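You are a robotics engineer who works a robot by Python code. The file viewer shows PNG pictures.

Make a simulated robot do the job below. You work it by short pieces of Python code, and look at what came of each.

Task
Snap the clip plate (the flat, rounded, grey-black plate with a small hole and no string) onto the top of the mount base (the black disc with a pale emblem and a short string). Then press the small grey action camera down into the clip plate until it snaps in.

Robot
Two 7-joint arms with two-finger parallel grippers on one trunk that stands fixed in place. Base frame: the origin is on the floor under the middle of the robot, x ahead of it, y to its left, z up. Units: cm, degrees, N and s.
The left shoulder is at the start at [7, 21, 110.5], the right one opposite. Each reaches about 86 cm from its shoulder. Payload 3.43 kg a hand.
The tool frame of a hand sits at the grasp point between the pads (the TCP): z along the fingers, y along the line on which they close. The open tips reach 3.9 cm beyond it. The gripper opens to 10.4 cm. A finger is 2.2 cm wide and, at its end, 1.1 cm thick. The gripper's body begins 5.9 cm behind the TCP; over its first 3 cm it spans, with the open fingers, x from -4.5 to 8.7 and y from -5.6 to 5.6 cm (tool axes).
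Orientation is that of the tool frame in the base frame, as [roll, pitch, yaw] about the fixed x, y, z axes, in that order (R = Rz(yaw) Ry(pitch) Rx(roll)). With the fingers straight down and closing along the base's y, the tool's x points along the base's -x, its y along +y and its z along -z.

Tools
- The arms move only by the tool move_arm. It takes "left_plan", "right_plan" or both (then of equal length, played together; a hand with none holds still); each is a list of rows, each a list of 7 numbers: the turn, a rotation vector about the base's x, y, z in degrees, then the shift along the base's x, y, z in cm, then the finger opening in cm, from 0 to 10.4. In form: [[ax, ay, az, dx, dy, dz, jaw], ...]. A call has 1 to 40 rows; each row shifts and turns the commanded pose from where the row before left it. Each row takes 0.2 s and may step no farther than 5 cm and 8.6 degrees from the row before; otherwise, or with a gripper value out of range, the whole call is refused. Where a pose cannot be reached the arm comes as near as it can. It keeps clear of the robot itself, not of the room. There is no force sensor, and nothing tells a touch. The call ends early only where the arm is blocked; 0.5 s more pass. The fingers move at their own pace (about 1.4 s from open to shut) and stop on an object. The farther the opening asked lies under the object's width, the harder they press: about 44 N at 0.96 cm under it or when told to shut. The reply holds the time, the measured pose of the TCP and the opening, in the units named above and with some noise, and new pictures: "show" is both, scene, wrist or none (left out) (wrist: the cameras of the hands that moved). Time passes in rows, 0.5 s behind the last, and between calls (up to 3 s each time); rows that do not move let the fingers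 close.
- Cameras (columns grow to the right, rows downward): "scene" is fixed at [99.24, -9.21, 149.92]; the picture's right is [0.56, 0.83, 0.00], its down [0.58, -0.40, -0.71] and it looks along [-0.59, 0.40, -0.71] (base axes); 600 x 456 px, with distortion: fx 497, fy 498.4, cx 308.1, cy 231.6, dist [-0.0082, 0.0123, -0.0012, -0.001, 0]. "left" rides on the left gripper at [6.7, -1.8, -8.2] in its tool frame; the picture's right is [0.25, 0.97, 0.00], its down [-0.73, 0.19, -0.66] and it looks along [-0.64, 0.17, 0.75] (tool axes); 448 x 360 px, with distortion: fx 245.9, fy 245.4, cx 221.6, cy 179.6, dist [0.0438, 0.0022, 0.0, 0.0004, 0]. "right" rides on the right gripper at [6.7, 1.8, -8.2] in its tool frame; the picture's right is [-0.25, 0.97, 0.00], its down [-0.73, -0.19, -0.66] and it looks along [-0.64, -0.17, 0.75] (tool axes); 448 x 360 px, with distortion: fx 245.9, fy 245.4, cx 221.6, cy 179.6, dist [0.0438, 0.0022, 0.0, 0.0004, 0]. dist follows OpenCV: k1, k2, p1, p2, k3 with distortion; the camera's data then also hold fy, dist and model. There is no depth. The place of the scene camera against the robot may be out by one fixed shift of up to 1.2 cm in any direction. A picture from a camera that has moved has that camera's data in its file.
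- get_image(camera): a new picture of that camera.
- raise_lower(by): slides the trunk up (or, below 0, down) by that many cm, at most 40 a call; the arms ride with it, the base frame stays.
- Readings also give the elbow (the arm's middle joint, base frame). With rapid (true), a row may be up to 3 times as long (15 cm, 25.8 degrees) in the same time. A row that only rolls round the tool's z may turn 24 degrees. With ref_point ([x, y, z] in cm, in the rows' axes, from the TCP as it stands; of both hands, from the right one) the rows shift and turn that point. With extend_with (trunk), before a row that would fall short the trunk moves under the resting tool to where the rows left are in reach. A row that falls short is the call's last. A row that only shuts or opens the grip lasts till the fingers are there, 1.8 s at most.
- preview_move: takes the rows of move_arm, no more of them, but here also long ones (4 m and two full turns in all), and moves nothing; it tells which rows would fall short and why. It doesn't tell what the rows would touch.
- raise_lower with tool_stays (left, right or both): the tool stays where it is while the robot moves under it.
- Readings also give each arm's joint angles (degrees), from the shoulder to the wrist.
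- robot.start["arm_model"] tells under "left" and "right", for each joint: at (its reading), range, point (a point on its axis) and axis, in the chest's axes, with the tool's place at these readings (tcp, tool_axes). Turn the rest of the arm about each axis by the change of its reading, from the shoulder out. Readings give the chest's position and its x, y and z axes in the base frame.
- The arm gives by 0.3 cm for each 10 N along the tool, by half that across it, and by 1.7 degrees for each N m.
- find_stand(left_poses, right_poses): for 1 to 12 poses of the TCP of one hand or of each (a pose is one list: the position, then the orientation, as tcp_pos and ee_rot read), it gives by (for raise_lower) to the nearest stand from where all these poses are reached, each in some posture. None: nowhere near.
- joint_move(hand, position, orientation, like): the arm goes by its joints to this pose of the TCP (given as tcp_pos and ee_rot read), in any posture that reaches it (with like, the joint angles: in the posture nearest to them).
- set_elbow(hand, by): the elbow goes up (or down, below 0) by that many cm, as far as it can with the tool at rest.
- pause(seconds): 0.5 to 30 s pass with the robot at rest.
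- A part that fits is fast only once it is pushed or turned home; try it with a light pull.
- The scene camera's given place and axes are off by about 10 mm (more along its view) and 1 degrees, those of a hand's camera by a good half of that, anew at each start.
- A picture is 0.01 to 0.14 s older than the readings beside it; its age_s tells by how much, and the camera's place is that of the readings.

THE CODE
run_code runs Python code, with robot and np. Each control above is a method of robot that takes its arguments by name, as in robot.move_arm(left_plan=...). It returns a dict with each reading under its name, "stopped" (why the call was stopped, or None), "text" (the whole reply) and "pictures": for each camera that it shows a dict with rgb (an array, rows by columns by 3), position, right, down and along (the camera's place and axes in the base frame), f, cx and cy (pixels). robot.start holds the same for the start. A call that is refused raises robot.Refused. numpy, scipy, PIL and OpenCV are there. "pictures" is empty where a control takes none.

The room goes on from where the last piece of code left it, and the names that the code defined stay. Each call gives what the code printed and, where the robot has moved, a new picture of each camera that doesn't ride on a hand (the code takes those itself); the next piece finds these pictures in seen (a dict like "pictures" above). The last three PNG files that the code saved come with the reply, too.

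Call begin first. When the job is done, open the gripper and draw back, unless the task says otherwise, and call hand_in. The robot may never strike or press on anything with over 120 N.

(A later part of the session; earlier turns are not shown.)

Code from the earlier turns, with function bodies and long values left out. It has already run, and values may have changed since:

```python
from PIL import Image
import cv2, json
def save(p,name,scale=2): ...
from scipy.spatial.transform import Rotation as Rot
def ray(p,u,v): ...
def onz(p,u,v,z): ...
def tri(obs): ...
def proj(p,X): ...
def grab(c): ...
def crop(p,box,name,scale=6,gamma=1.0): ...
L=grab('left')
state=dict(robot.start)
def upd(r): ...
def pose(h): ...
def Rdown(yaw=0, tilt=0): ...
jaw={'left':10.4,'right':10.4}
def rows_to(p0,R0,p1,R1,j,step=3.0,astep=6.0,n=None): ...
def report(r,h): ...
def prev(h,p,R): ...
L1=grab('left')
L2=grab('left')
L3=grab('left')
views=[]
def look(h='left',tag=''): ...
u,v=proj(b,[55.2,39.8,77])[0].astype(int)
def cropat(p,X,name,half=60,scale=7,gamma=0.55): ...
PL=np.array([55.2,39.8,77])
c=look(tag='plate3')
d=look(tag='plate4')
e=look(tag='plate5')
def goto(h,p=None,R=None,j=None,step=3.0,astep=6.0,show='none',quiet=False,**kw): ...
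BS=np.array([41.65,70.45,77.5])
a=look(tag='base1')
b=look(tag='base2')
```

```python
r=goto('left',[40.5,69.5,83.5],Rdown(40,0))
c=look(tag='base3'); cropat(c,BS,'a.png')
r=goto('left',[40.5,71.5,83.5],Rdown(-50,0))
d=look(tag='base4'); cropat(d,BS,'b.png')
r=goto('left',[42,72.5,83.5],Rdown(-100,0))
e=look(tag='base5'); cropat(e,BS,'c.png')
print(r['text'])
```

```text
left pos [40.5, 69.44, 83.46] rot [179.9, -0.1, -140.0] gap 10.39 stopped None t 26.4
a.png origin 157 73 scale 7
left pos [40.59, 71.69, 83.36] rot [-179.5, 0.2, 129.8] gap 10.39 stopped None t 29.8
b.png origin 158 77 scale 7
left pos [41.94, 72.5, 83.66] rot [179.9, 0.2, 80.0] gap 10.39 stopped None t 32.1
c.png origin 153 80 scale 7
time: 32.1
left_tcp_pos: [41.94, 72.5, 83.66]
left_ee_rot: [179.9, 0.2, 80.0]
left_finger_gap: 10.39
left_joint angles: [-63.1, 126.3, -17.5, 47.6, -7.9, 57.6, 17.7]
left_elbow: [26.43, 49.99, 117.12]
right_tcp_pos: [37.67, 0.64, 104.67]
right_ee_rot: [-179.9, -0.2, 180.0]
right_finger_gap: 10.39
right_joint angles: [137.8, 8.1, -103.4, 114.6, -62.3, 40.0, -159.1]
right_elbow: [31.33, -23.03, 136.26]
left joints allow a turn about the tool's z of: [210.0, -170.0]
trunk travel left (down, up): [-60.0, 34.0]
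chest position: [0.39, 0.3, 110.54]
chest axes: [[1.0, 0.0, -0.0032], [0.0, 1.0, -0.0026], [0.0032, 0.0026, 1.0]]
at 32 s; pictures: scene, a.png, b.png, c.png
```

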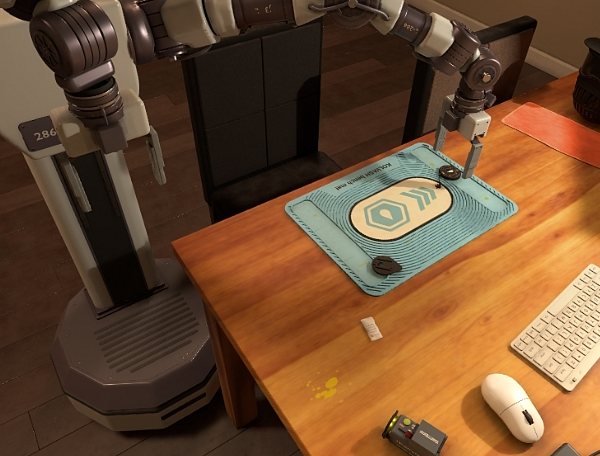

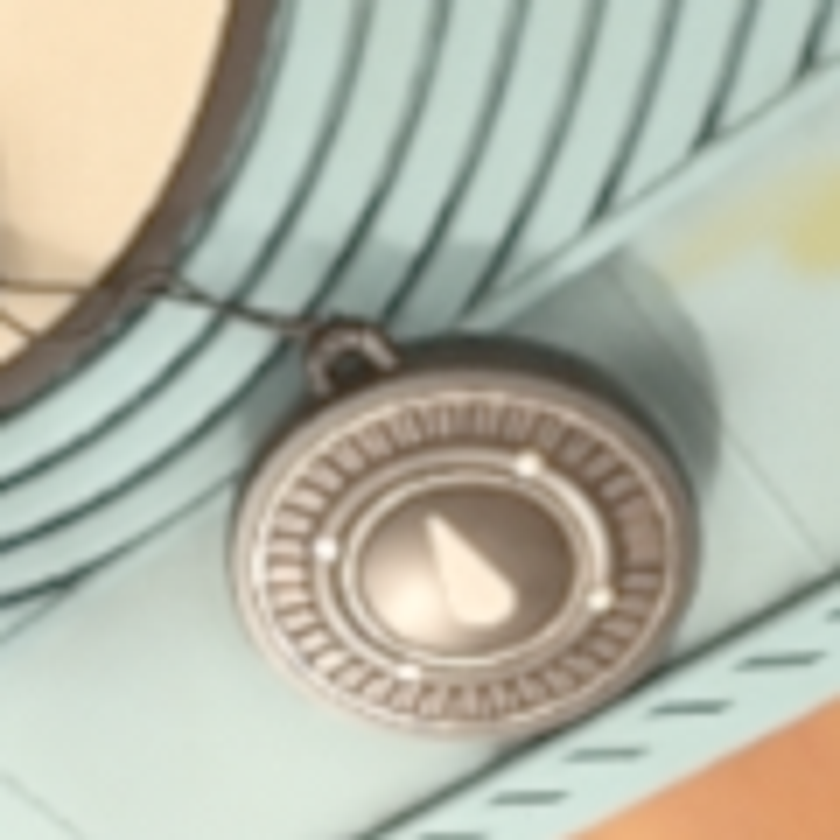

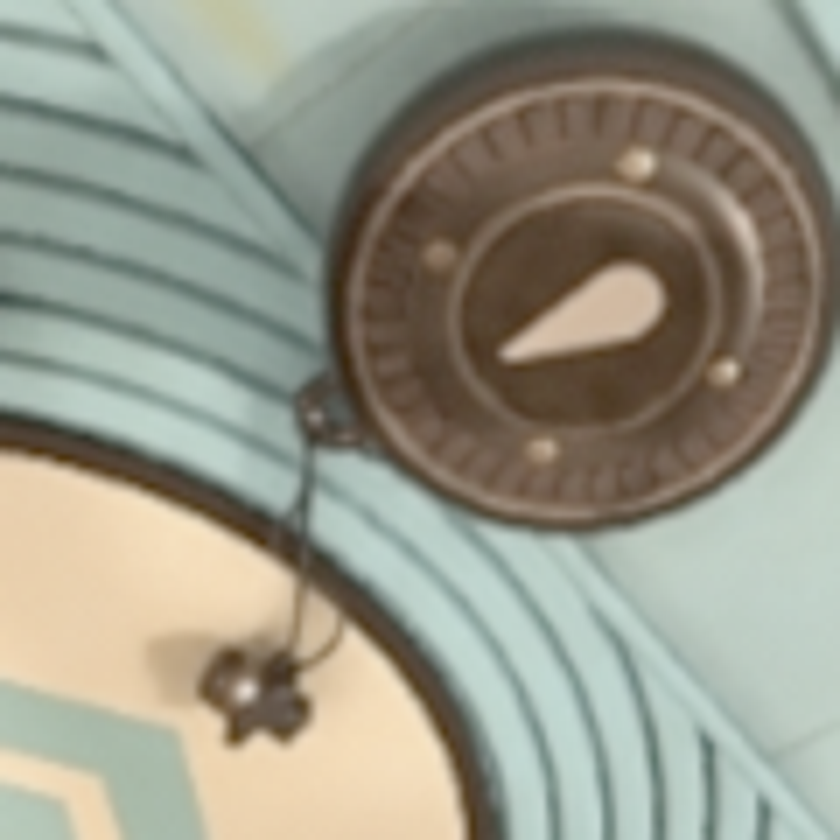

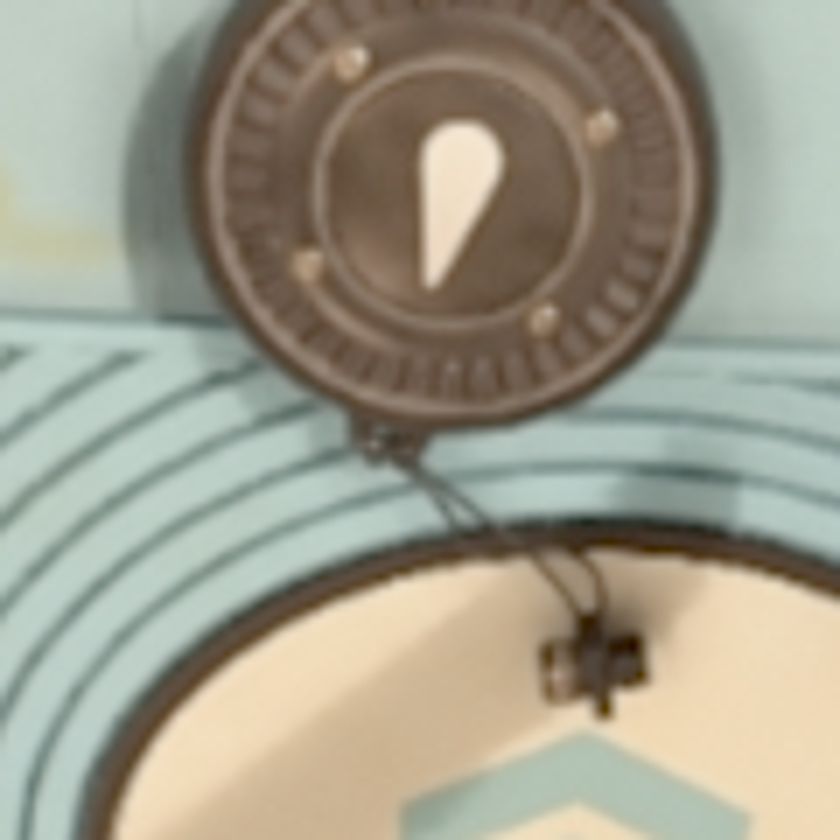

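```python
from scipy.optimize import least_squares
# gripper mask for open jaw (448x360 px)
gm=np.full((360,448),255,np.uint8)
cv2.fillPoly(gm,[np.array([[0,182],[60,110],[85,105],[102,84],[128,86],[128,134],[72,218],[88,244],[322,275],[314,255],[284,162],[302,130],[320,132],[335,162],[350,168],[412,285],[448,320],[448,360],[0,360]],np.int32)],0)
gm=cv2.erode(gm,np.ones((7,7),np.uint8))
def nominal(p):
    Rc=np.stack([p['right'],p['down'],p['along']],1); U,_,Vt=np.linalg.svd(Rc); return np.array(p['position'],float),U@Vt
def corrected(p,cal):
    o,Rc=nominal(p)
    o2=o+Rc@cal[:3]; R2=Rc@Rot.from_rotvec(cal[3:6],degrees=True).as_matrix()
    q=dict(p); q['position']=o2;q['right']=R2[:,0];q['down']=R2[:,1];q['along']=R2[:,2]; return q
def rectify(p,z,x0,x1,y0,y1,s=15,mask=None):
    # rows: x increasing downward ; cols: y increasing rightward
    xs=x0+(np.arange(int((x1-x0)*s))+.5)/s; ys=y0+(np.arange(int((y1-y0)*s))+.5)/s
    X,Y=np.meshgrid(xs,ys,indexing='ij'); P=np.stack([X.ravel(),Y.ravel(),np.full(X.size,z)],1)
    D=P-np.array(p['position']); c=np.stack([D@np.array(p['right']),D@np.array(p['down']),D@np.array(p['along'])],1)
    ok=c[:,2]>1; x=c[:,0]/np.maximum(c[:,2],1);y=c[:,1]/np.maximum(c[:,2],1); r2=x*x+y*y;k=p['dist']
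    ok&=r2<2.5
    rad=1+k[0]*r2+k[1]*r2*r2
    xd=x*rad+2*k[2]*x*y+k[3]*(r2+2*x*x); yd=y*rad+k[2]*(r2+2*y*y)+2*k[3]*x*y
    u=(p['f']*xd+p['cx']).reshape(X.shape).astype(np.float32); v=(p['fy']*yd+p['cy']).reshape(X.shape).astype(np.float32)
    u[~ok.reshape(X.shape)]=-10
    im=cv2.remap(p['rgb'],u,v,cv2.INTER_CUBIC)
    m=cv2.remap(mask if mask is not None else np.full(p['rgb'].shape[:2],255,np.uint8),u,v,cv2.INTER_NEAREST)
    return im,m,u,v
for q,t in((L,'L0'),(L1,'L1'),(L2,'L2'),(L3,'L3')): q['tag']=t
V=[L,L1,L2,L3]+views
rect=[rectify(p,76.5,25,75,20,85,15,gm) for p in V]
sift=cv2.SIFT_create(contrastThreshold=0.015)
feats=[]
for im,m,u,v in rect:
    g=cv2.cvtColor(im,cv2.COLOR_RGB2GRAY)
    kp,de=sift.detectAndCompute(g,cv2.erode(m,np.ones((11,11),np.uint8)))
    feats.append((kp,de)); 
print([len(f[0]) for f in feats])
pairs=[]
for i in range(len(V)):
  for j in range(i+1,len(V)):
    k1,d1=feats[i];k2,d2=feats[j]
    if d1 is None or d2 is None: continue
    P1=np.array([k.pt for k in k1]);P2=np.array([k.pt for k in k2])
    ms=cv2.BFMatcher().knnMatch(d1,d2,k=2)
    good=[m for m,n in ms if m.distance<0.7*n.distance and np.linalg.norm(P1[m.queryIdx]-P2[m.trainIdx])<35]
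    if len(good)<6: continue
    A=P1[[m.queryIdx for m in good]];B=P2[[m.trainIdx for m in good]]
    H,inl=cv2.estimateAffine2D(A,B,ransacReprojThreshold=1.5)
    if inl.sum()<6: continue
    inl=inl.ravel()>0
    def toimg(k,P):
        u,v=rect[k][2:]; P=P.astype(np.float32)
        return np.stack([cv2.remap(u,P[:,0:1],P[:,1:2],cv2.INTER_LINEAR).ravel(),cv2.remap(v,P[:,0:1],P[:,1:2],cv2.INTER_LINEAR).ravel()],1)
    pairs.append((i,j,toimg(i,A[inl]),toimg(j,B[inl])))
    print(V[i]['tag'],V[j]['tag'],inl.sum(),(B-A)[inl].mean(0)/15)
```

```text
[1142, 947, 976, 308, 481, 326, 317, 323, 324, 584, 720, 660, 509, 392, 451]
L0 L1 12 [-0.08  0.68]
L0 L2 76 [0.67 0.51]
L0 L3 13 [-0.23  0.44]
L0 plate1 9 [-0.04  0.51]
L0 plate2 9 [-0.15  0.31]
L0 plate3 6 [-0.24  0.75]
L0 plate4 7 [-0.23  0.92]
L0 plate5 6 [ 0.48 -0.34]
L0 mid 24 [0.33 0.38]
L0 base1 19 [1.17 0.07]
L0 base3 13 [ 0.67 -0.  ]
L0 base4 9 [ 1.31 -0.6 ]
L0 base5 35 [ 1.86 -0.17]
L1 L2 25 [0.69 0.04]
L1 L3 36 [-0.11 -0.31]
L1 plate1 33 [ 0.03 -0.18]
L1 plate2 11 [ 0.07 -0.23]
L1 plate3 11 [-0.12 -0.24]
L1 plate4 8 [-0.06 -0.18]
L1 plate5 9 [ 0.45 -1.03]
L1 mid 14 [ 0.27 -0.15]
L2 L3 13 [-0.85 -0.29]
L2 plate1 9 [-0.77 -0.21]
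L2 plate2 7 [-0.85 -0.16]
L2 plate3 7 [-0.89 -0.29]
L2 plate4 7 [-0.82 -0.2 ]
L2 plate5 6 [-0.83 -0.83]
L2 mid 26 [-0.45 -0.27]
L2 base1 17 [ 0.42 -0.4 ]
L2 base3 6 [ 0.16 -0.31]
L2 base4 7 [ 0.75 -1.09]
L2 base5 34 [ 1.18 -0.74]
L3 plate1 25 [0.26 0.19]
L3 plate2 12 [0.12 0.04]
L3 plate3 10 [-0.01 -0.01]
L3 plate4 10 [0.2  0.09]
L3 plate5 8 [ 0.76 -0.76]
L3 mid 8 [ 0.76 -0.2 ]
plate1 plate2 33 [-0.1  -0.24]
plate1 plate3 14 [ 0.02 -0.01]
plate1 plate4 14 [0.04 0.04]
plate1 plate5 8 [ 0.2  -0.66]
plate1 mid 10 [ 0.71 -0.17]
plate2 plate3 12 [0.03 0.24]
plate2 plate4 10 [0.1  0.31]
plate2 plate5 10 [ 0.21 -0.47]
plate2 mid 6 [ 0.97 -0.01]
plate3 plate4 151 [0.09 0.07]
plate3 plate5 6 [ 0.18 -1.16]
plate4 plate5 10 [ 0.13 -0.72]
mid base1 21 [ 0.83 -0.34]
mid base2 14 [ 0.8  -0.82]
mid base3 14 [ 0.81 -0.45]
mid base4 17 [ 1.03 -1.08]
mid base5 12 [ 1.51 -1.03]
base1 base2 45 [-0.05 -0.3 ]
base1 base3 27 [-0.    0.08]
base1 base4 17 [-0.03 -0.6 ]
base1 base5 10 [ 0.53 -0.66]
base2 base3 36 [-0.01  0.31]
base2 base4 7 [-0.11 -0.23]
base2 base5 6 [ 0.38 -0.34]
base3 base4 7 [-0.11 -0.77]
base3 base5 7 [ 0.38 -0.63]
base4 base5 9 [ 0.29 -0.28]
at 32 s; pictures: none, as the robot has not moved
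```

```python
def und(p,uv):
    K=np.array([[p['f'],0,p['cx']],[0,p['fy'],p['cy']],[0,0,1]])
    x=cv2.undistortPoints(np.array(uv,float).reshape(-1,1,2),K,np.array(p['dist'],float))[:,0]
    return np.c_[x,np.ones(len(x))]
def ismat(p,uv):
    a=cv2.blur(p['rgb'],(9,9))[np.clip(uv[:,1].astype(int),0,359),np.clip(uv[:,0].astype(int),0,447)].astype(float)
    return (a[:,2]>0.55*a[:,0])&(a.sum(1)>250)
PP=[]
for i,j,A,B in pairs:
    k=ismat(V[i],A)&ismat(V[j],B)
    if k.sum()>=3: PP.append((i,j,und(V[i],A[k][:30]),und(V[j],B[k][:30])))
NOM=[nominal(p) for p in V]
def cams(x):
    out=[]
    for k,(o,Rc) in enumerate(NOM):
        d=x[7+6*k:13+6*k]
        out.append((o+Rc@x[:3]+d[:3],Rot.from_rotvec(d[3:],degrees=True).as_matrix()@Rc@Rot.from_rotvec(x[3:6],degrees=True).as_matrix()))
    return out
def res(x):
    C=cams(x);rs=[]
    for i,j,A,B in PP:
        def hit(k,A):
            o,Rc=C[k];d=A@Rc.T;t=(x[6]-o[2])/d[:,2];return o+d*t[:,None],t
        a,ta=hit(i,A);b,tb=hit(j,B)
        rs.append(((a-b)[:,:2]/(np.hypot(ta,tb)[:,None]/246*0.5)).ravel())
    d=x[7:].reshape(-1,6)
    rs.append((d[:,:3]/0.07).ravel());rs.append((d[:,3:]/0.15).ravel());rs.append(x[:3]/0.5);rs.append(x[3:6]/0.7)
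    return np.concatenate(rs)
x0=np.zeros(7+6*len(V));x0[6]=76.5
sol=least_squares(res,x0,loss='soft_l1',f_scale=1.5)
x=sol.x;print(x[:7]); print(np.median(abs(sol.fun)))
cov=np.linalg.inv(sol.jac.T@sol.jac);print(np.sqrt(np.diag(cov))[:7])
for p,d in zip(V,x[7:].reshape(-1,6)):print(p['tag'],d)
cal=x[:6].copy();ZM=x[6]
C=cams(x)
def withcam(p,o,Rc):
    q=dict(p);q['position']=o;q['right']=Rc[:,0];q['down']=Rc[:,1];q['along']=Rc[:,2];return q
VC={p['tag']:withcam(p,*c) for p,c in zip(V,C)}
```

```text
[ 0.58 -0.5  -0.56 -0.38 -0.28  0.01 75.43]
0.3217178163293794
[0.05 0.44 0.51 0.07 0.09 0.1  0.67]
L0 [-0.    0.04  0.07  0.07  0.01  0.1 ]
L1 [ 0.01  0.06 -0.09  0.12  0.04 -0.1 ]
L2 [ 0.07  0.02  0.   -0.05  0.12  0.03]
L3 [-0.04 -0.03  0.1  -0.04  0.    0.18]
plate1 [-0.01 -0.09  0.03  0.07 -0.07  0.05]
plate2 [ 0.06  0.01 -0.01 -0.    0.09 -0.03]
plate3 [-0.03  0.06  0.06 -0.05 -0.04 -0.07]
plate4 [-0.03  0.02 -0.   -0.04  0.03 -0.01]
plate5 [ 0.04  0.01 -0.04 -0.16 -0.08 -0.05]
mid [-0.06 -0.08  0.02 -0.04 -0.01 -0.  ]
base1 [ 0.   -0.08 -0.1  -0.03 -0.04 -0.06]
base2 [-0.04 -0.12  0.   -0.03 -0.12  0.  ]
base3 [-0.04  0.04  0.08 -0.03  0.13  0.04]
base4 [ 0.05  0.02 -0.08 -0.03  0.07  0.16]
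base5 [ 0.04  0.05 -0.05 -0.04  0.03 -0.35]
at 32 s; pictures: none, as the robot has not moved
```

```python
r=goto('left',[44,62,92],Rdown(0,0))
look(tag='t0')
r=goto('left',[44,62,90],Rdown(0,-25))
look(tag='t1')
r=goto('left',[40,62,90],Rdown(40,10))
look(tag='t2')
r=goto('left',[39,66,84],Rdown(40,35))
a=look(tag='t3'); save(a,'a.png');cropat(corrected(a,cal),[41.6,71.8,76.3],'b.png',45,10)
```

```text
left pos [43.88, 61.78, 91.99] rot [179.6, 0.0, 179.9] gap 10.39 stopped None t 36.0
left pos [43.93, 62.13, 89.96] rot [-179.5, -24.2, 179.9] gap 10.39 stopped None t 37.6
left pos [40.02, 61.87, 89.97] rot [179.5, 10.2, -140.0] gap 10.39 stopped None t 39.8
left pos [38.97, 66.13, 84.04] rot [-179.3, 35.0, -139.4] gap 10.39 stopped None t 42.2
b.png origin 204 65 scale 10
at 42 s; pictures: scene, a.png, b.png
```

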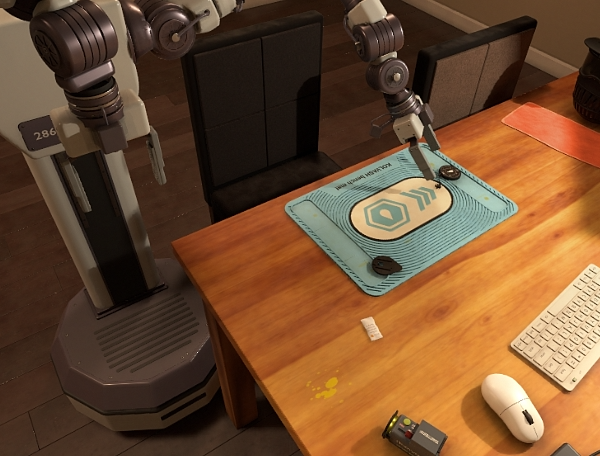

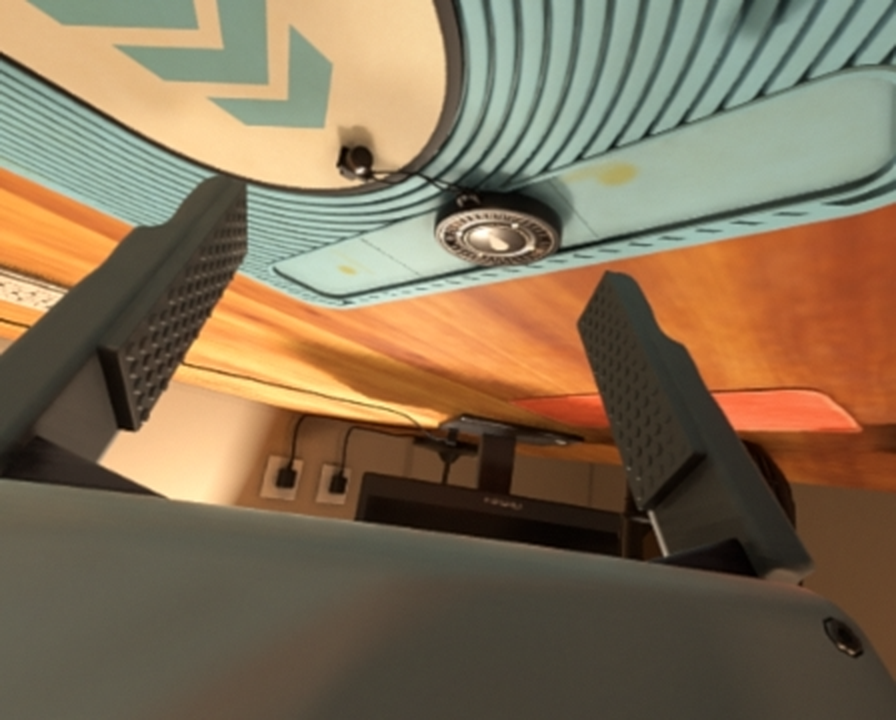

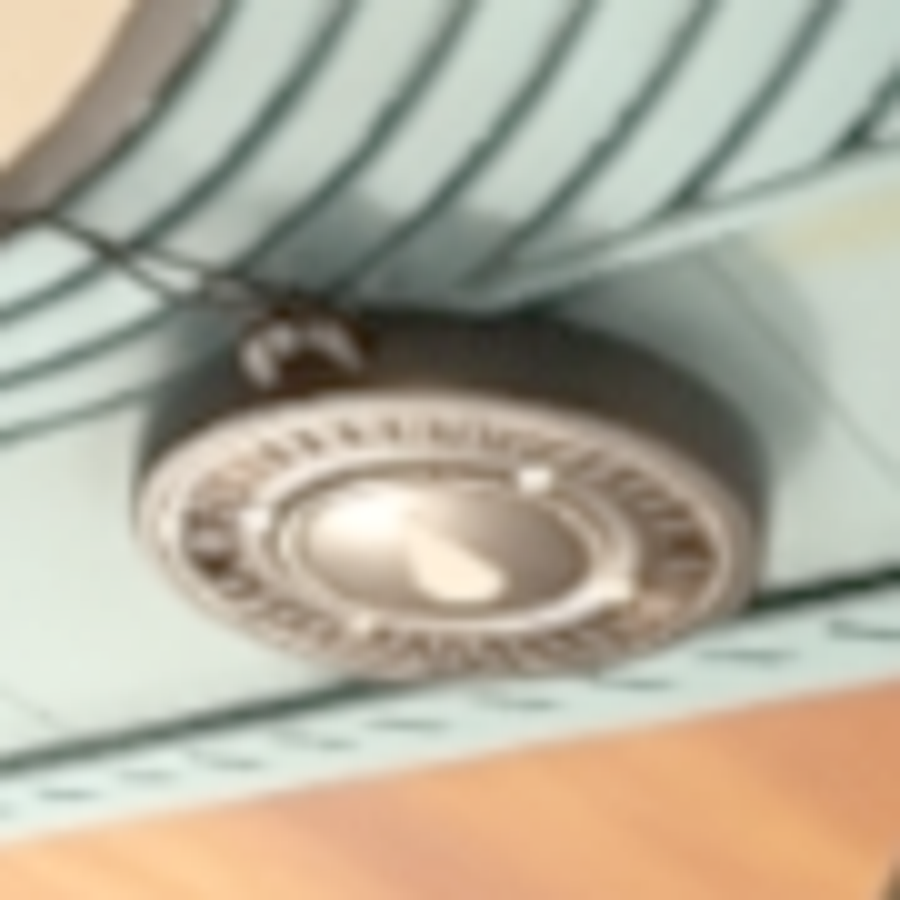

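```python
r=goto('left',[42,56,90],Rdown(0,20))
look(tag='t4')
r=goto('left',[45,47,88],Rdown(-30,20))
look(tag='t5')
r=goto('left',[49,41,82],Rdown(-10,35))
a=look(tag='t6'); save(a,'a.png');cropat(corrected(a,cal),[55.3,40.3,76.3],'b.png',45,10)
r=goto('left',[50,35,83],Rdown(40,38))
a=look(tag='t7'); cropat(corrected(a,cal),[55.3,40.3,76.3],'c.png',45,10)
```

```text
left pos [42.01, 55.9, 89.91] rot [179.7, 20.3, 179.7] gap 10.39 stopped None t 44.3
left pos [45.15, 47.05, 88.04] rot [-180.0, 20.1, 149.9] gap 10.39 stopped None t 45.9
left pos [48.91, 41.02, 81.92] rot [180.0, 34.7, 170.1] gap 10.39 stopped None t 47.4
b.png origin 167 87 scale 10
left pos [49.49, 37.23, 82.66] rot [179.9, 36.9, -157.8] gap 10.39 stopped None t 49.5
!! err 2.31 17.8
time: 49.5
left_tcp_pos: [49.49, 37.23, 82.66]
left_ee_rot: [179.9, 36.9, -157.8]
left_finger_gap: 10.39
left_joint angles: [-65.8, 123.1, 44.0, 125.5, -58.0, -40.4, 173.3]
left_elbow: [27.23, 49.88, 116.96]
left hand out of reach, approached as far as the arm can: row 7 (row 7: joint 1, 7 at its end (1 is at the shoulder); short by 0.7 cm and 5.0 degrees)
right_tcp_pos: [37.73, 0.53, 104.68]
right_ee_rot: [-180.0, -0.2, 180.0]
right_finger_gap: 10.39
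right_joint angles: [138.1, 8.0, -103.4, 114.3, -62.5, 40.4, -159.3]
right_elbow: [31.3, -22.89, 136.38]
left joints allow a turn about the tool's z of: [350.0, 0.0]
trunk travel left (down, up): [-60.0, 34.0]
chest position: [0.42, 0.14, 110.37]
chest axes: [[1.0, 0.0, -0.0035], [0.0, 1.0, -0.001], [0.0035, 0.001, 1.0]]
c.png origin 173 76 scale 10
at 50 s; pictures: scene, a.png, b.png, c.png
```

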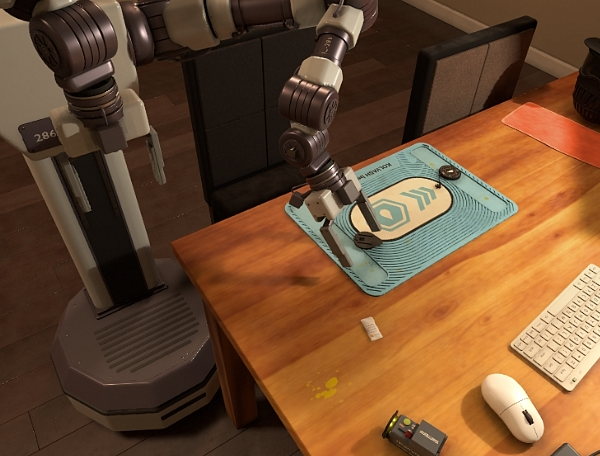

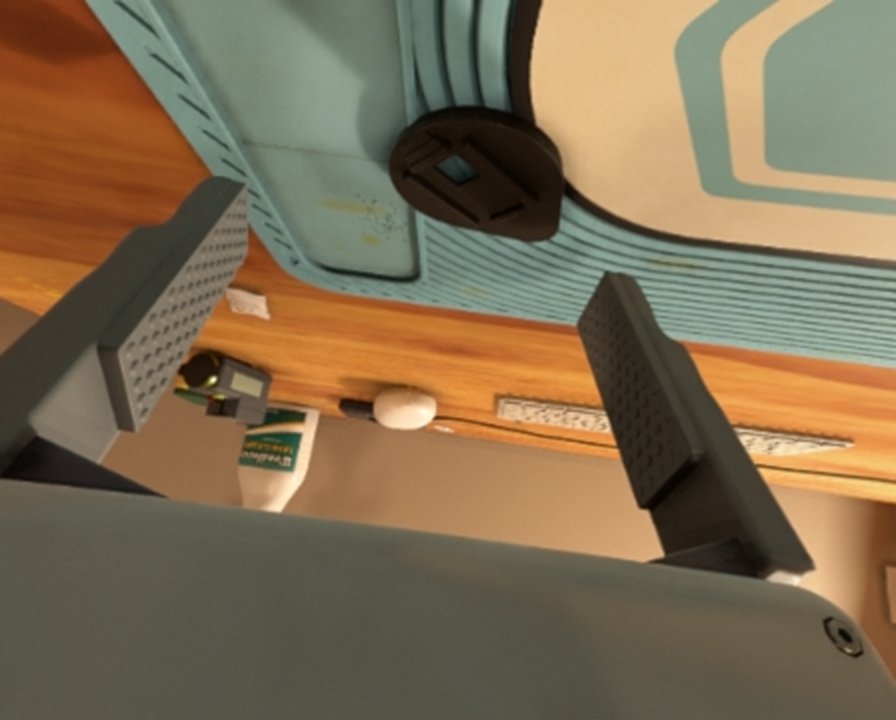

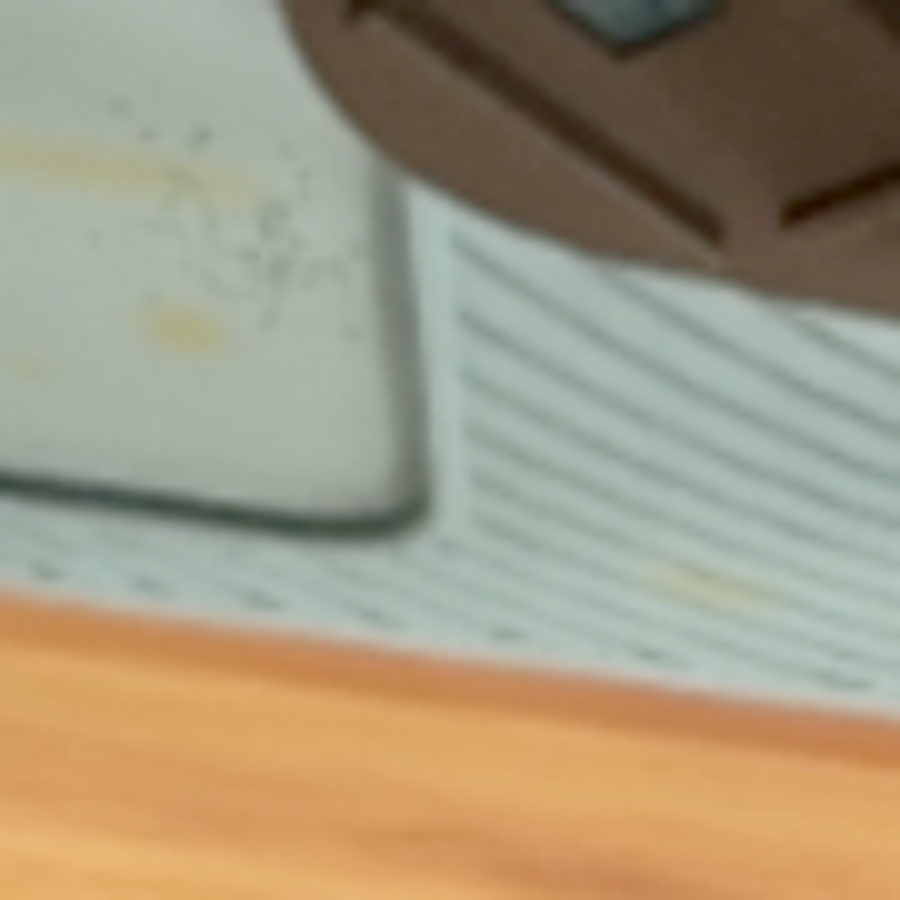

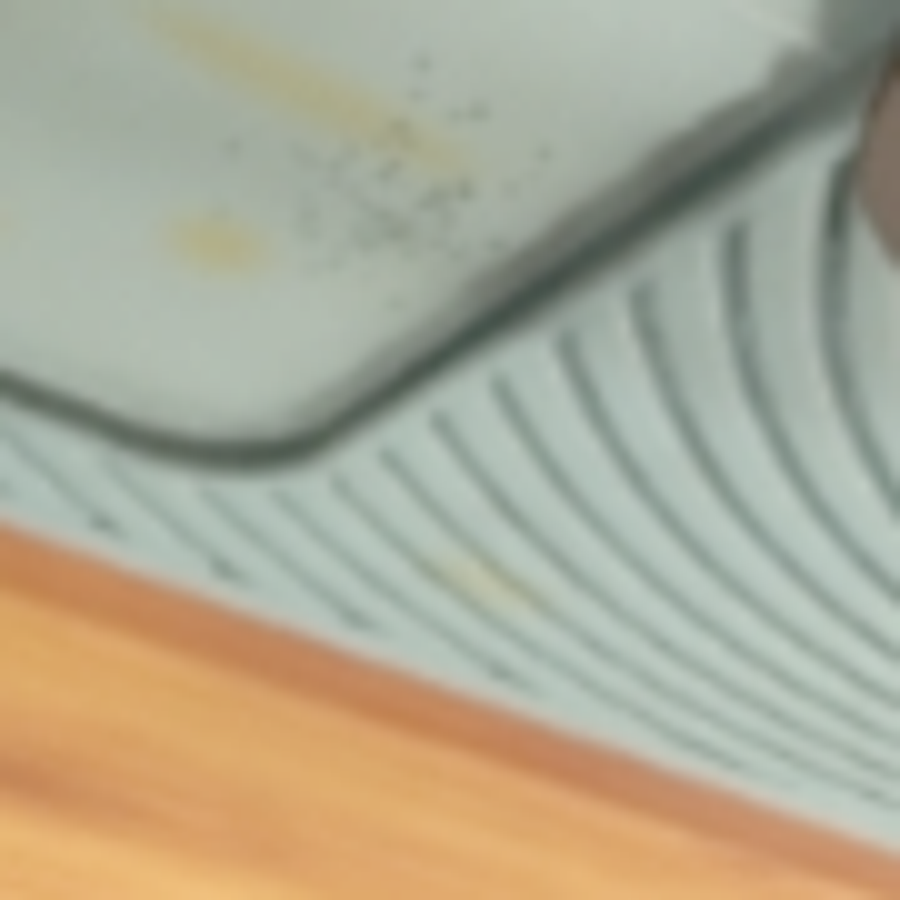

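```python
r=goto('left',[47,39,92],Rdown(10,25))
T={p['tag']:p for p in views}
im=np.concatenate([np.concatenate([T['t4']['rgb'],T['t5']['rgb']],1),np.concatenate([T['t6']['rgb'],T['t7']['rgb']],1)],0)
Image.fromarray(im).resize((1344,1080),Image.LANCZOS).save('a.png')
S2=grab('scene');crop(S2,(280,130,530,310),'b.png',4,0.8)
```

```text
left pos [47.17, 39.04, 91.96] rot [179.9, 25.2, -170.0] gap 10.39 stopped None t 50.8
at 51 s; pictures: scene, a.png, b.png
```

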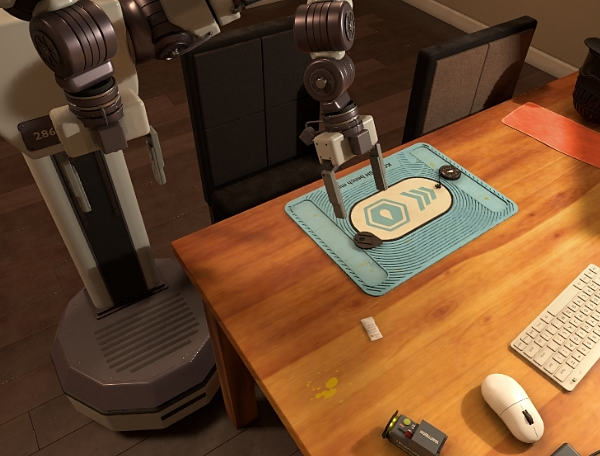

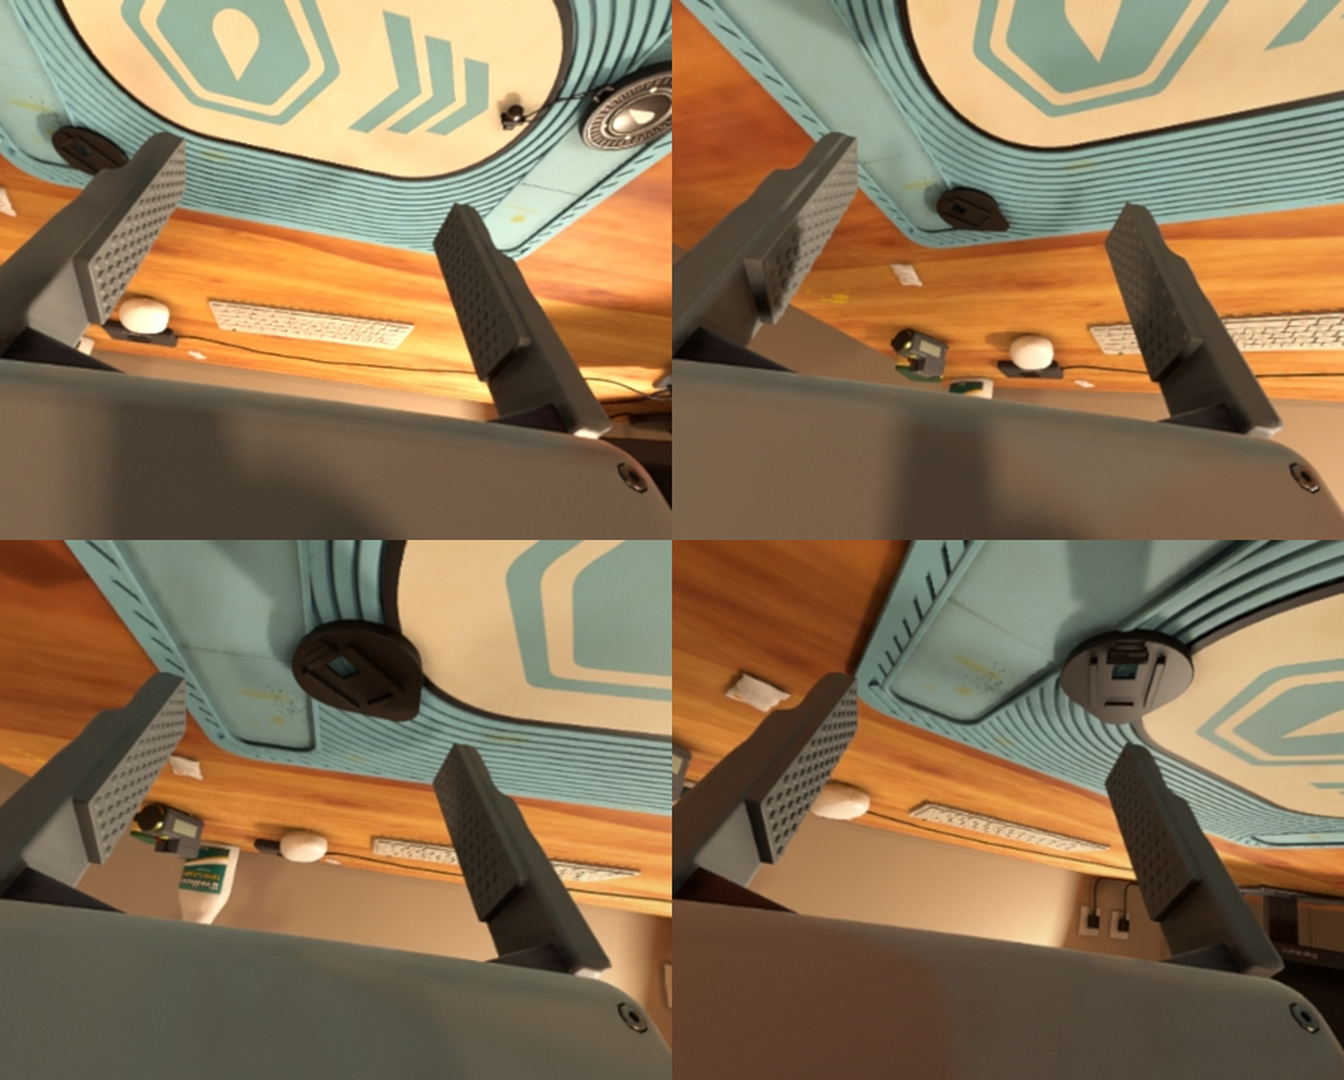

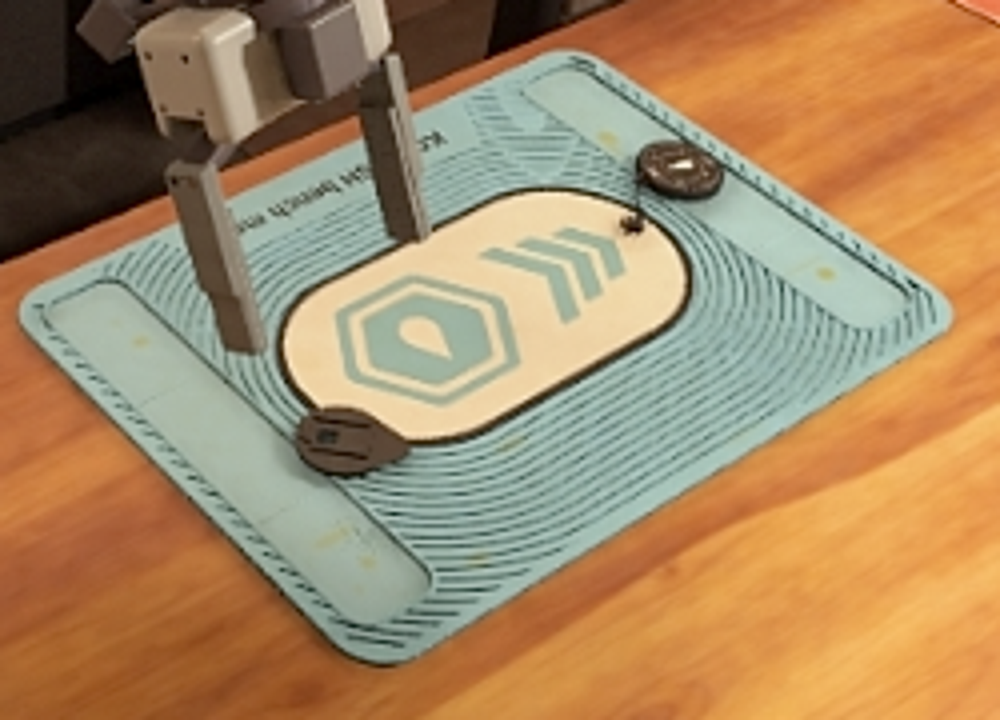

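```python
look(tag='t8')
def calibrate(V,cal0,z0,verbose=True):
    rect=[rectify(corrected(p,cal0),z0,25,75,20,85,15,gm) for p in V]
    feats=[]
    for im,m,u,v in rect:
        g=cv2.cvtColor(im,cv2.COLOR_RGB2GRAY)
        feats.append(sift.detectAndCompute(g,cv2.erode(m,np.ones((11,11),np.uint8))))
    PP=[]
    for i in range(len(V)):
      for j in range(i+1,len(V)):
        k1,d1=feats[i];k2,d2=feats[j]
        if d1 is None or d2 is None: continue
        P1=np.array([k.pt for k in k1]);P2=np.array([k.pt for k in k2])
        ms=cv2.BFMatcher().knnMatch(d1,d2,k=2)
        good=[m for m,n in ms if m.distance<0.75*n.distance and np.linalg.norm(P1[m.queryIdx]-P2[m.trainIdx])<22]
        if len(good)<6: continue
        A=P1[[m.queryIdx for m in good]];B=P2[[m.trainIdx for m in good]]
        H,inl=cv2.estimateAffine2D(A,B,ransacReprojThreshold=1.5)
        if inl.sum()<6: continue
        inl=inl.ravel()>0
        def toimg(k,P):
            u,v=rect[k][2:]; P=P.astype(np.float32)
            return np.stack([cv2.remap(u,P[:,0:1],P[:,1:2],cv2.INTER_LINEAR).ravel(),cv2.remap(v,P[:,0:1],P[:,1:2],cv2.INTER_LINEAR).ravel()],1)
        A=toimg(i,A[inl]);B=toimg(j,B[inl])
        k=ismat(V[i],A)&ismat(V[j],B)
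        if k.sum()>=3: PP.append((i,j,und(V[i],A[k][:25]),und(V[j],B[k][:25])))
    return PP
V=[L,L1,L2,L3]+views
PP=calibrate(V,cal,ZM)
NOM=[nominal(p) for p in V]
x0=np.zeros(7+6*len(V));x0[6]=ZM;x0[:6]=cal
sol=least_squares(res,x0,loss='soft_l1',f_scale=1.5,max_nfev=25)
x=sol.x;print(x[:7]); print(np.median(abs(sol.fun)))
cov=np.linalg.inv(sol.jac.T@sol.jac);print(np.sqrt(np.diag(cov))[:7])
for k,(p,d) in enumerate(zip(V,x[7:].reshape(-1,6))):print(p['tag'],d,sum(len(q[2]) for q in PP if k in q[:2]))
cal=x[:6].copy();ZM=x[6]
VC={p['tag']:withcam(p,*c) for p,c in zip(V,cams(x))}
# camera in tool frame
p=corrected(views[0],cal); print(p['R'].inv().apply(p['position']-p['tcp']), views[0]['R'].inv().apply(views[0]['position']-views[0]['tcp']))
```

```text
[ 0.52  0.15 -1.16 -0.27 -0.2   0.11 76.28]
0.28475800618378166
[0.04 0.07 0.07 0.05 0.07 0.07 0.09]
L0 [-0.02  0.05  0.05  0.01 -0.07  0.05] 250
L1 [ 0.03  0.09 -0.14  0.02  0.01 -0.17] 174
L2 [ 0.08 -0.06 -0.02 -0.01  0.06  0.02] 257
L3 [-0.02 -0.03  0.05 -0.06 -0.01  0.09] 93
plate1 [-0.   -0.06 -0.02 -0.01 -0.09 -0.03] 134
plate2 [ 0.05  0.02 -0.05 -0.03  0.05 -0.03] 105
plate3 [-0.02  0.01  0.01  0.02 -0.04 -0.11] 92
plate4 [-0.03 -0.04 -0.05  0.03  0.02 -0.04] 78
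plate5 [ 0.01  0.07 -0.02 -0.16 -0.11 -0.13] 65
mid [-0.02 -0.06 -0.04 -0.07  0.02 -0.06] 275
base1 [ 0.12 -0.09 -0.07 -0.    0.1  -0.04] 212
base2 [ 0.02 -0.16  0.03  0.11  0.01  0.02] 164
base3 [-0.04  0.05  0.06 -0.14  0.03  0.03] 199
base4 [ 0.04  0.04 -0.05  0.03 -0.02  0.33] 104
base5 [-0.02  0.05 -0.01  0.1  -0.04 -0.08] 134
t0 [0.01 0.12 0.07 0.13 0.02 0.08] 254
t1 [-0.    0.04  0.    0.02  0.05  0.05] 250
t2 [-0.04  0.03  0.05  0.07  0.04  0.02] 231
t3 [-0.08 -0.09 -0.1   0.23 -0.22  0.01] 95
t4 [-0.08  0.01 -0.01 -0.06 -0.16  0.02] 251
t5 [-0.02 -0.    0.08 -0.19  0.05  0.15] 30
t6 [ 0.02 -0.23  0.06 -0.04  0.21  0.15] 8
t7 [ 0.03  0.26  0.11 -0.04  0.31 -0.94] 17
t8 [-0.   -0.03  0.    0.05 -0.05 -0.06] 52
[ 7.43 -1.4  -9.14] [ 6.67 -1.74 -8.16]
at 51 s; pictures: none, as the robot has not moved
```

```python
p=views[-1]
def toolpts(p,P): return p['tcp']+p['R'].apply(np.array(P,float))
tips=[[1.1,-5.2,3.9],[-1.1,-5.2,3.9],[1.1,5.2,3.9],[-1.1,5.2,3.9]]
print(proj(p,toolpts(p,tips)));print(proj(corrected(p,cal),toolpts(p,tips)))
p=T['plate1']
def mark(p,box,name,pts=[],scale=8,gamma=0.7,cols=None,lines=[]):
    a=p['rgb'][box[1]:box[3],box[0]:box[2]].astype(float)/255
    a=(a**gamma*255).astype(np.uint8)
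    im=np.array(Image.fromarray(a).resize(((box[2]-box[0])*scale,(box[3]-box[1])*scale),Image.BICUBIC))
    cs=[(255,0,0),(0,255,0),(0,128,255),(255,255,0),(255,0,255)]
    f=lambda uv:(np.array(uv)+0.5-np.array(box[:2]))*scale-0.5
    for k,S_ in enumerate(pts):
        for q in f(S_): cv2.circle(im,tuple(int(round(t)) for t in q),3,cs[k%5],-1)
    for k,S_ in enumerate(lines):
        cv2.polylines(im,[np.round(f(S_)).astype(np.int32)],False,cs[k%5],1,cv2.LINE_AA)
    if name: Image.fromarray(im).save(name)
    return im
A=proj(p,toolpts(p,tips));B=proj(corrected(p,cal),toolpts(p,tips))
mark(p,(40,70,160,230),'a.png',[A,B],6)
mark(p,(270,110,390,270),'b.png',[A,B],6)
```

```text
[[122.89  89.33]
 [123.27 128.38]
 [315.79 136.33]
 [297.85 166.42]]
[[122.42  93.38]
 [123.01 128.89]
 [300.66 135.86]
 [285.42 163.8 ]]
at 51 s; pictures: a.png, b.png
```

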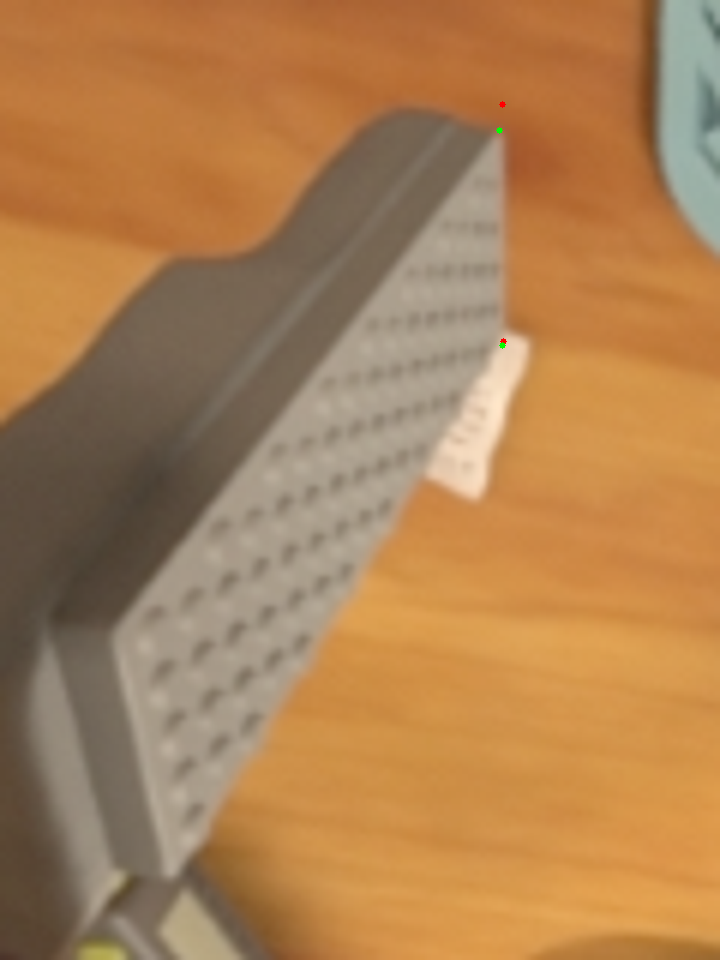

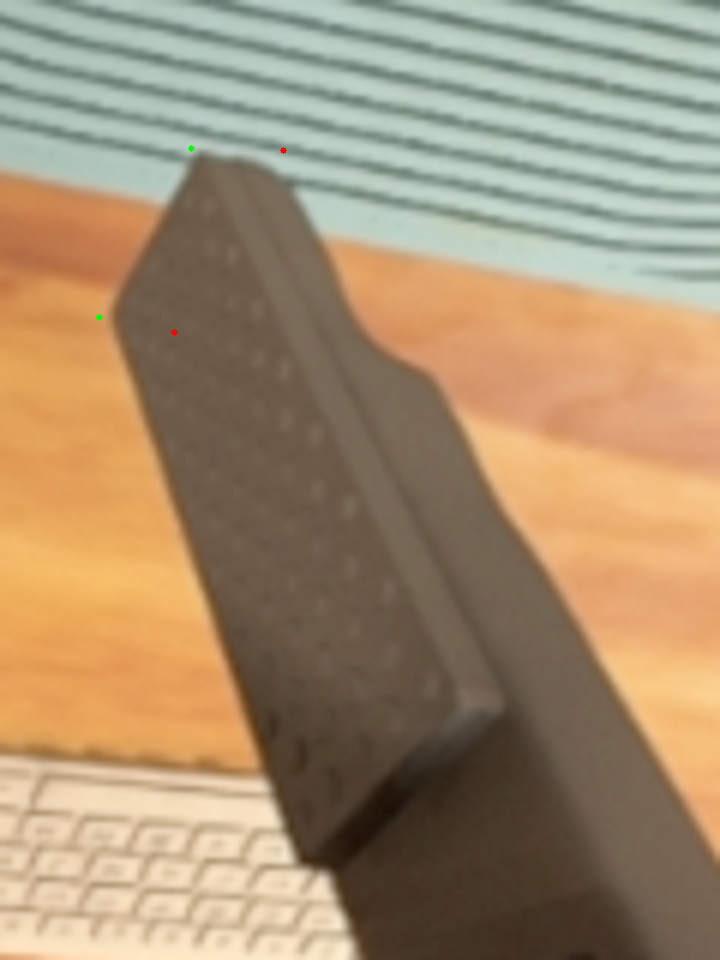

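```python
tipobs=np.array([[123.3,92.5],[123.3,128.5],[302.7,135.7],[288.3,162.7]])
# average nominal camera-in-tool
Rs=[];ps=[]
for p in views:
    o,Rc=nominal(p); Rs.append(p['R'].inv()*Rot.from_matrix(Rc)); ps.append(p['R'].inv().apply(o-p['tcp']))
Rct=Rot.concatenate(Rs).mean().as_matrix(); pct=np.mean(ps,0); print(pct,np.std(ps,0))
ptool=withcam(views[0],pct,Rct)
def res2(x):
    return np.concatenate([res(x),((proj(corrected(ptool,x[:6]),tips)-tipobs)/0.7).ravel()])
sol=least_squares(res2,x,loss='soft_l1',f_scale=1.5,max_nfev=15)
x=sol.x;print(x[:7],sol.fun[-8:]*0.7)
cal=x[:6].copy();ZM=x[6]
VC={p['tag']:withcam(p,*c) for p,c in zip(V,cams(x))}
def cp(ox,oy,s,u,v): return ((u+.5)/s-.5+ox,(v+.5)/s-.5+oy)
o2=(121,51,6);o3=(157,73,7);o4=(158,77,7);o5=(153,80,7);ot3=(204,65,10)
feat={'tip':[(688,520),(430,514),(500,357),(428,291),(408,530)],
 'd1':[(722,443),(527,464),(439,255),(308,265),(535,478)],
 'd2':[(855,496),(599,598),(636,163),(350,62),(615,590)],
 'd3':[(768,632),(409,671),(723,371),(601,125),None],
 'd4':[(641,588),(326,549),(541,450),(542,317),(257,520)]}
FB={}
for k,l in feat.items():
    obs=[(VC[t],*cp(*o,*uv)) for t,o,uv in zip(['base2','base3','base4','base5','t3'],[o2,o3,o4,o5,ot3],l) if uv]
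    FB[k],e=tri(obs);print(k,FB[k],e)
BC=np.mean([FB['d%d'%i] for i in (1,2,3,4)],0);print(BC, np.degrees(np.arctan2(*(FB['tip']-BC)[[1,0]])))
def circ(c,r,n=72): 
    t=np.linspace(0,2*np.pi,n+1);return np.c_[c[0]+r*np.cos(t),c[1]+r*np.sin(t),np.full(n+1,c[2])]
ims=[]
for t in ['base3','base4','t3','t4']:
    p=VC[t];u,v=proj(p,BC)[0].astype(int);u=min(u,448-45)
    ims.append(mark(p,(u-45,v-45,u+45,v+45),None,lines=[proj(p,circ([BC[0],BC[1],BC[2]-0.1],2.4)),proj(p,circ([BC[0],BC[1],ZM],2.4))],scale=6,gamma=0.6))
Image.fromarray(np.concatenate([np.concatenate(ims[:2],1),np.concatenate(ims[2:],1)],0)).save('a.png')
```

```text
[ 6.67 -1.7  -8.15] [0.07 0.1  0.07]
[ 0.46  0.06 -1.11 -0.27 -0.2   0.11 76.16] [-0.48 -0.3   0.06 -0.37 -0.23 -0.59 -1.35  0.61]
tip [41.95 71.83 77.07] [0.06, 0.07, 0.01, 0.07, 0.09]
d1 [40.8  71.94 76.9 ] [0.04, 0.02, 0.03, 0.01, 0.03]
d2 [41.17 73.93 76.78] [0.03, 0.01, 0.03, 0.0, 0.05]
d3 [43.54 73.52 76.78] [0.01, 0.01, 0.02, 0.01]
d4 [43.18 71.53 76.93] [0.02, 0.01, 0.02, 0.02, 0.04]
[42.17 72.73 76.85] -104.06062253487963
at 51 s; pictures: a.png
```

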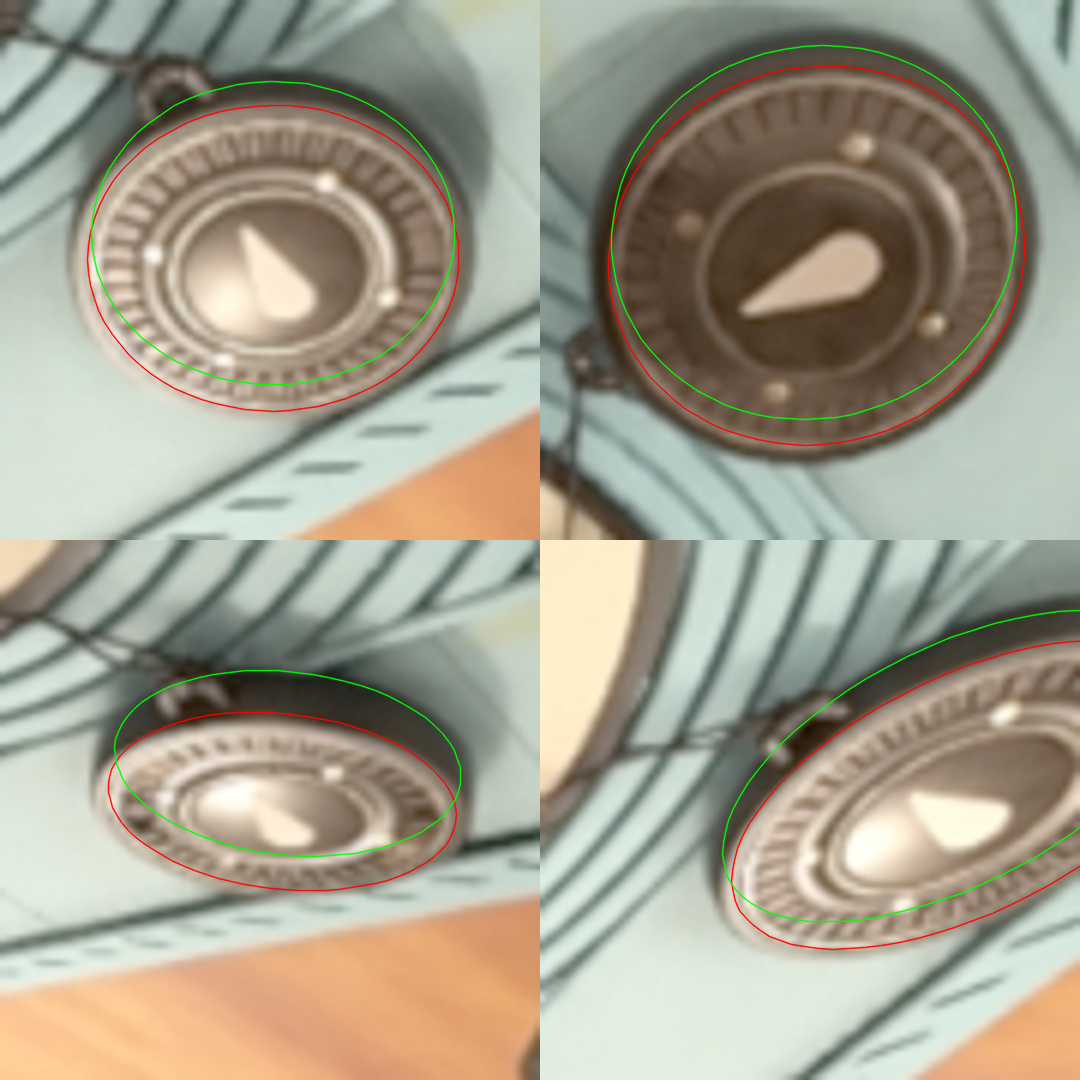

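```python
def eul(R): return [float(a) for a in R.as_euler('xyz',degrees=True)]
print(tri([(VC['L1'],*(np.array([197,390])/2)),(VC['L3'],*(np.array([434,441])/2))]))
print(tri([(VC['t6'],*(np.array([246,383])/2)),(VC['plate1'],*(np.array([148,455])/2)),(VC['L3'],*(np.array([438,414])/2))]))
for yaw in (0,20):
  for tilt in (10,20,30,40,50,60):
    print(yaw,tilt,robot.find_stand(left_poses=[[83,22,81]+eul(Rdown(yaw,tilt))])['text'])
crop(T['t6'],(75,160,165,230),'a.png',10,0.6)
```

```text
(array([69.28, 29.23, 95.57]), [0.01, 0.01])
(array([84.85, 23.02, 77.8 ]), [0.1, 0.12, 0.18])
0 10 by: None
0 20 by: None
0 30 by: None
0 40 by: None
0 50 by: -10.0
0 60 by: -20.0
20 10 by: None
20 20 by: None
20 30 by: None
20 40 by: None
20 50 by: -10.0
20 60 by: -20.0
at 51 s; pictures: scene, a.png
```

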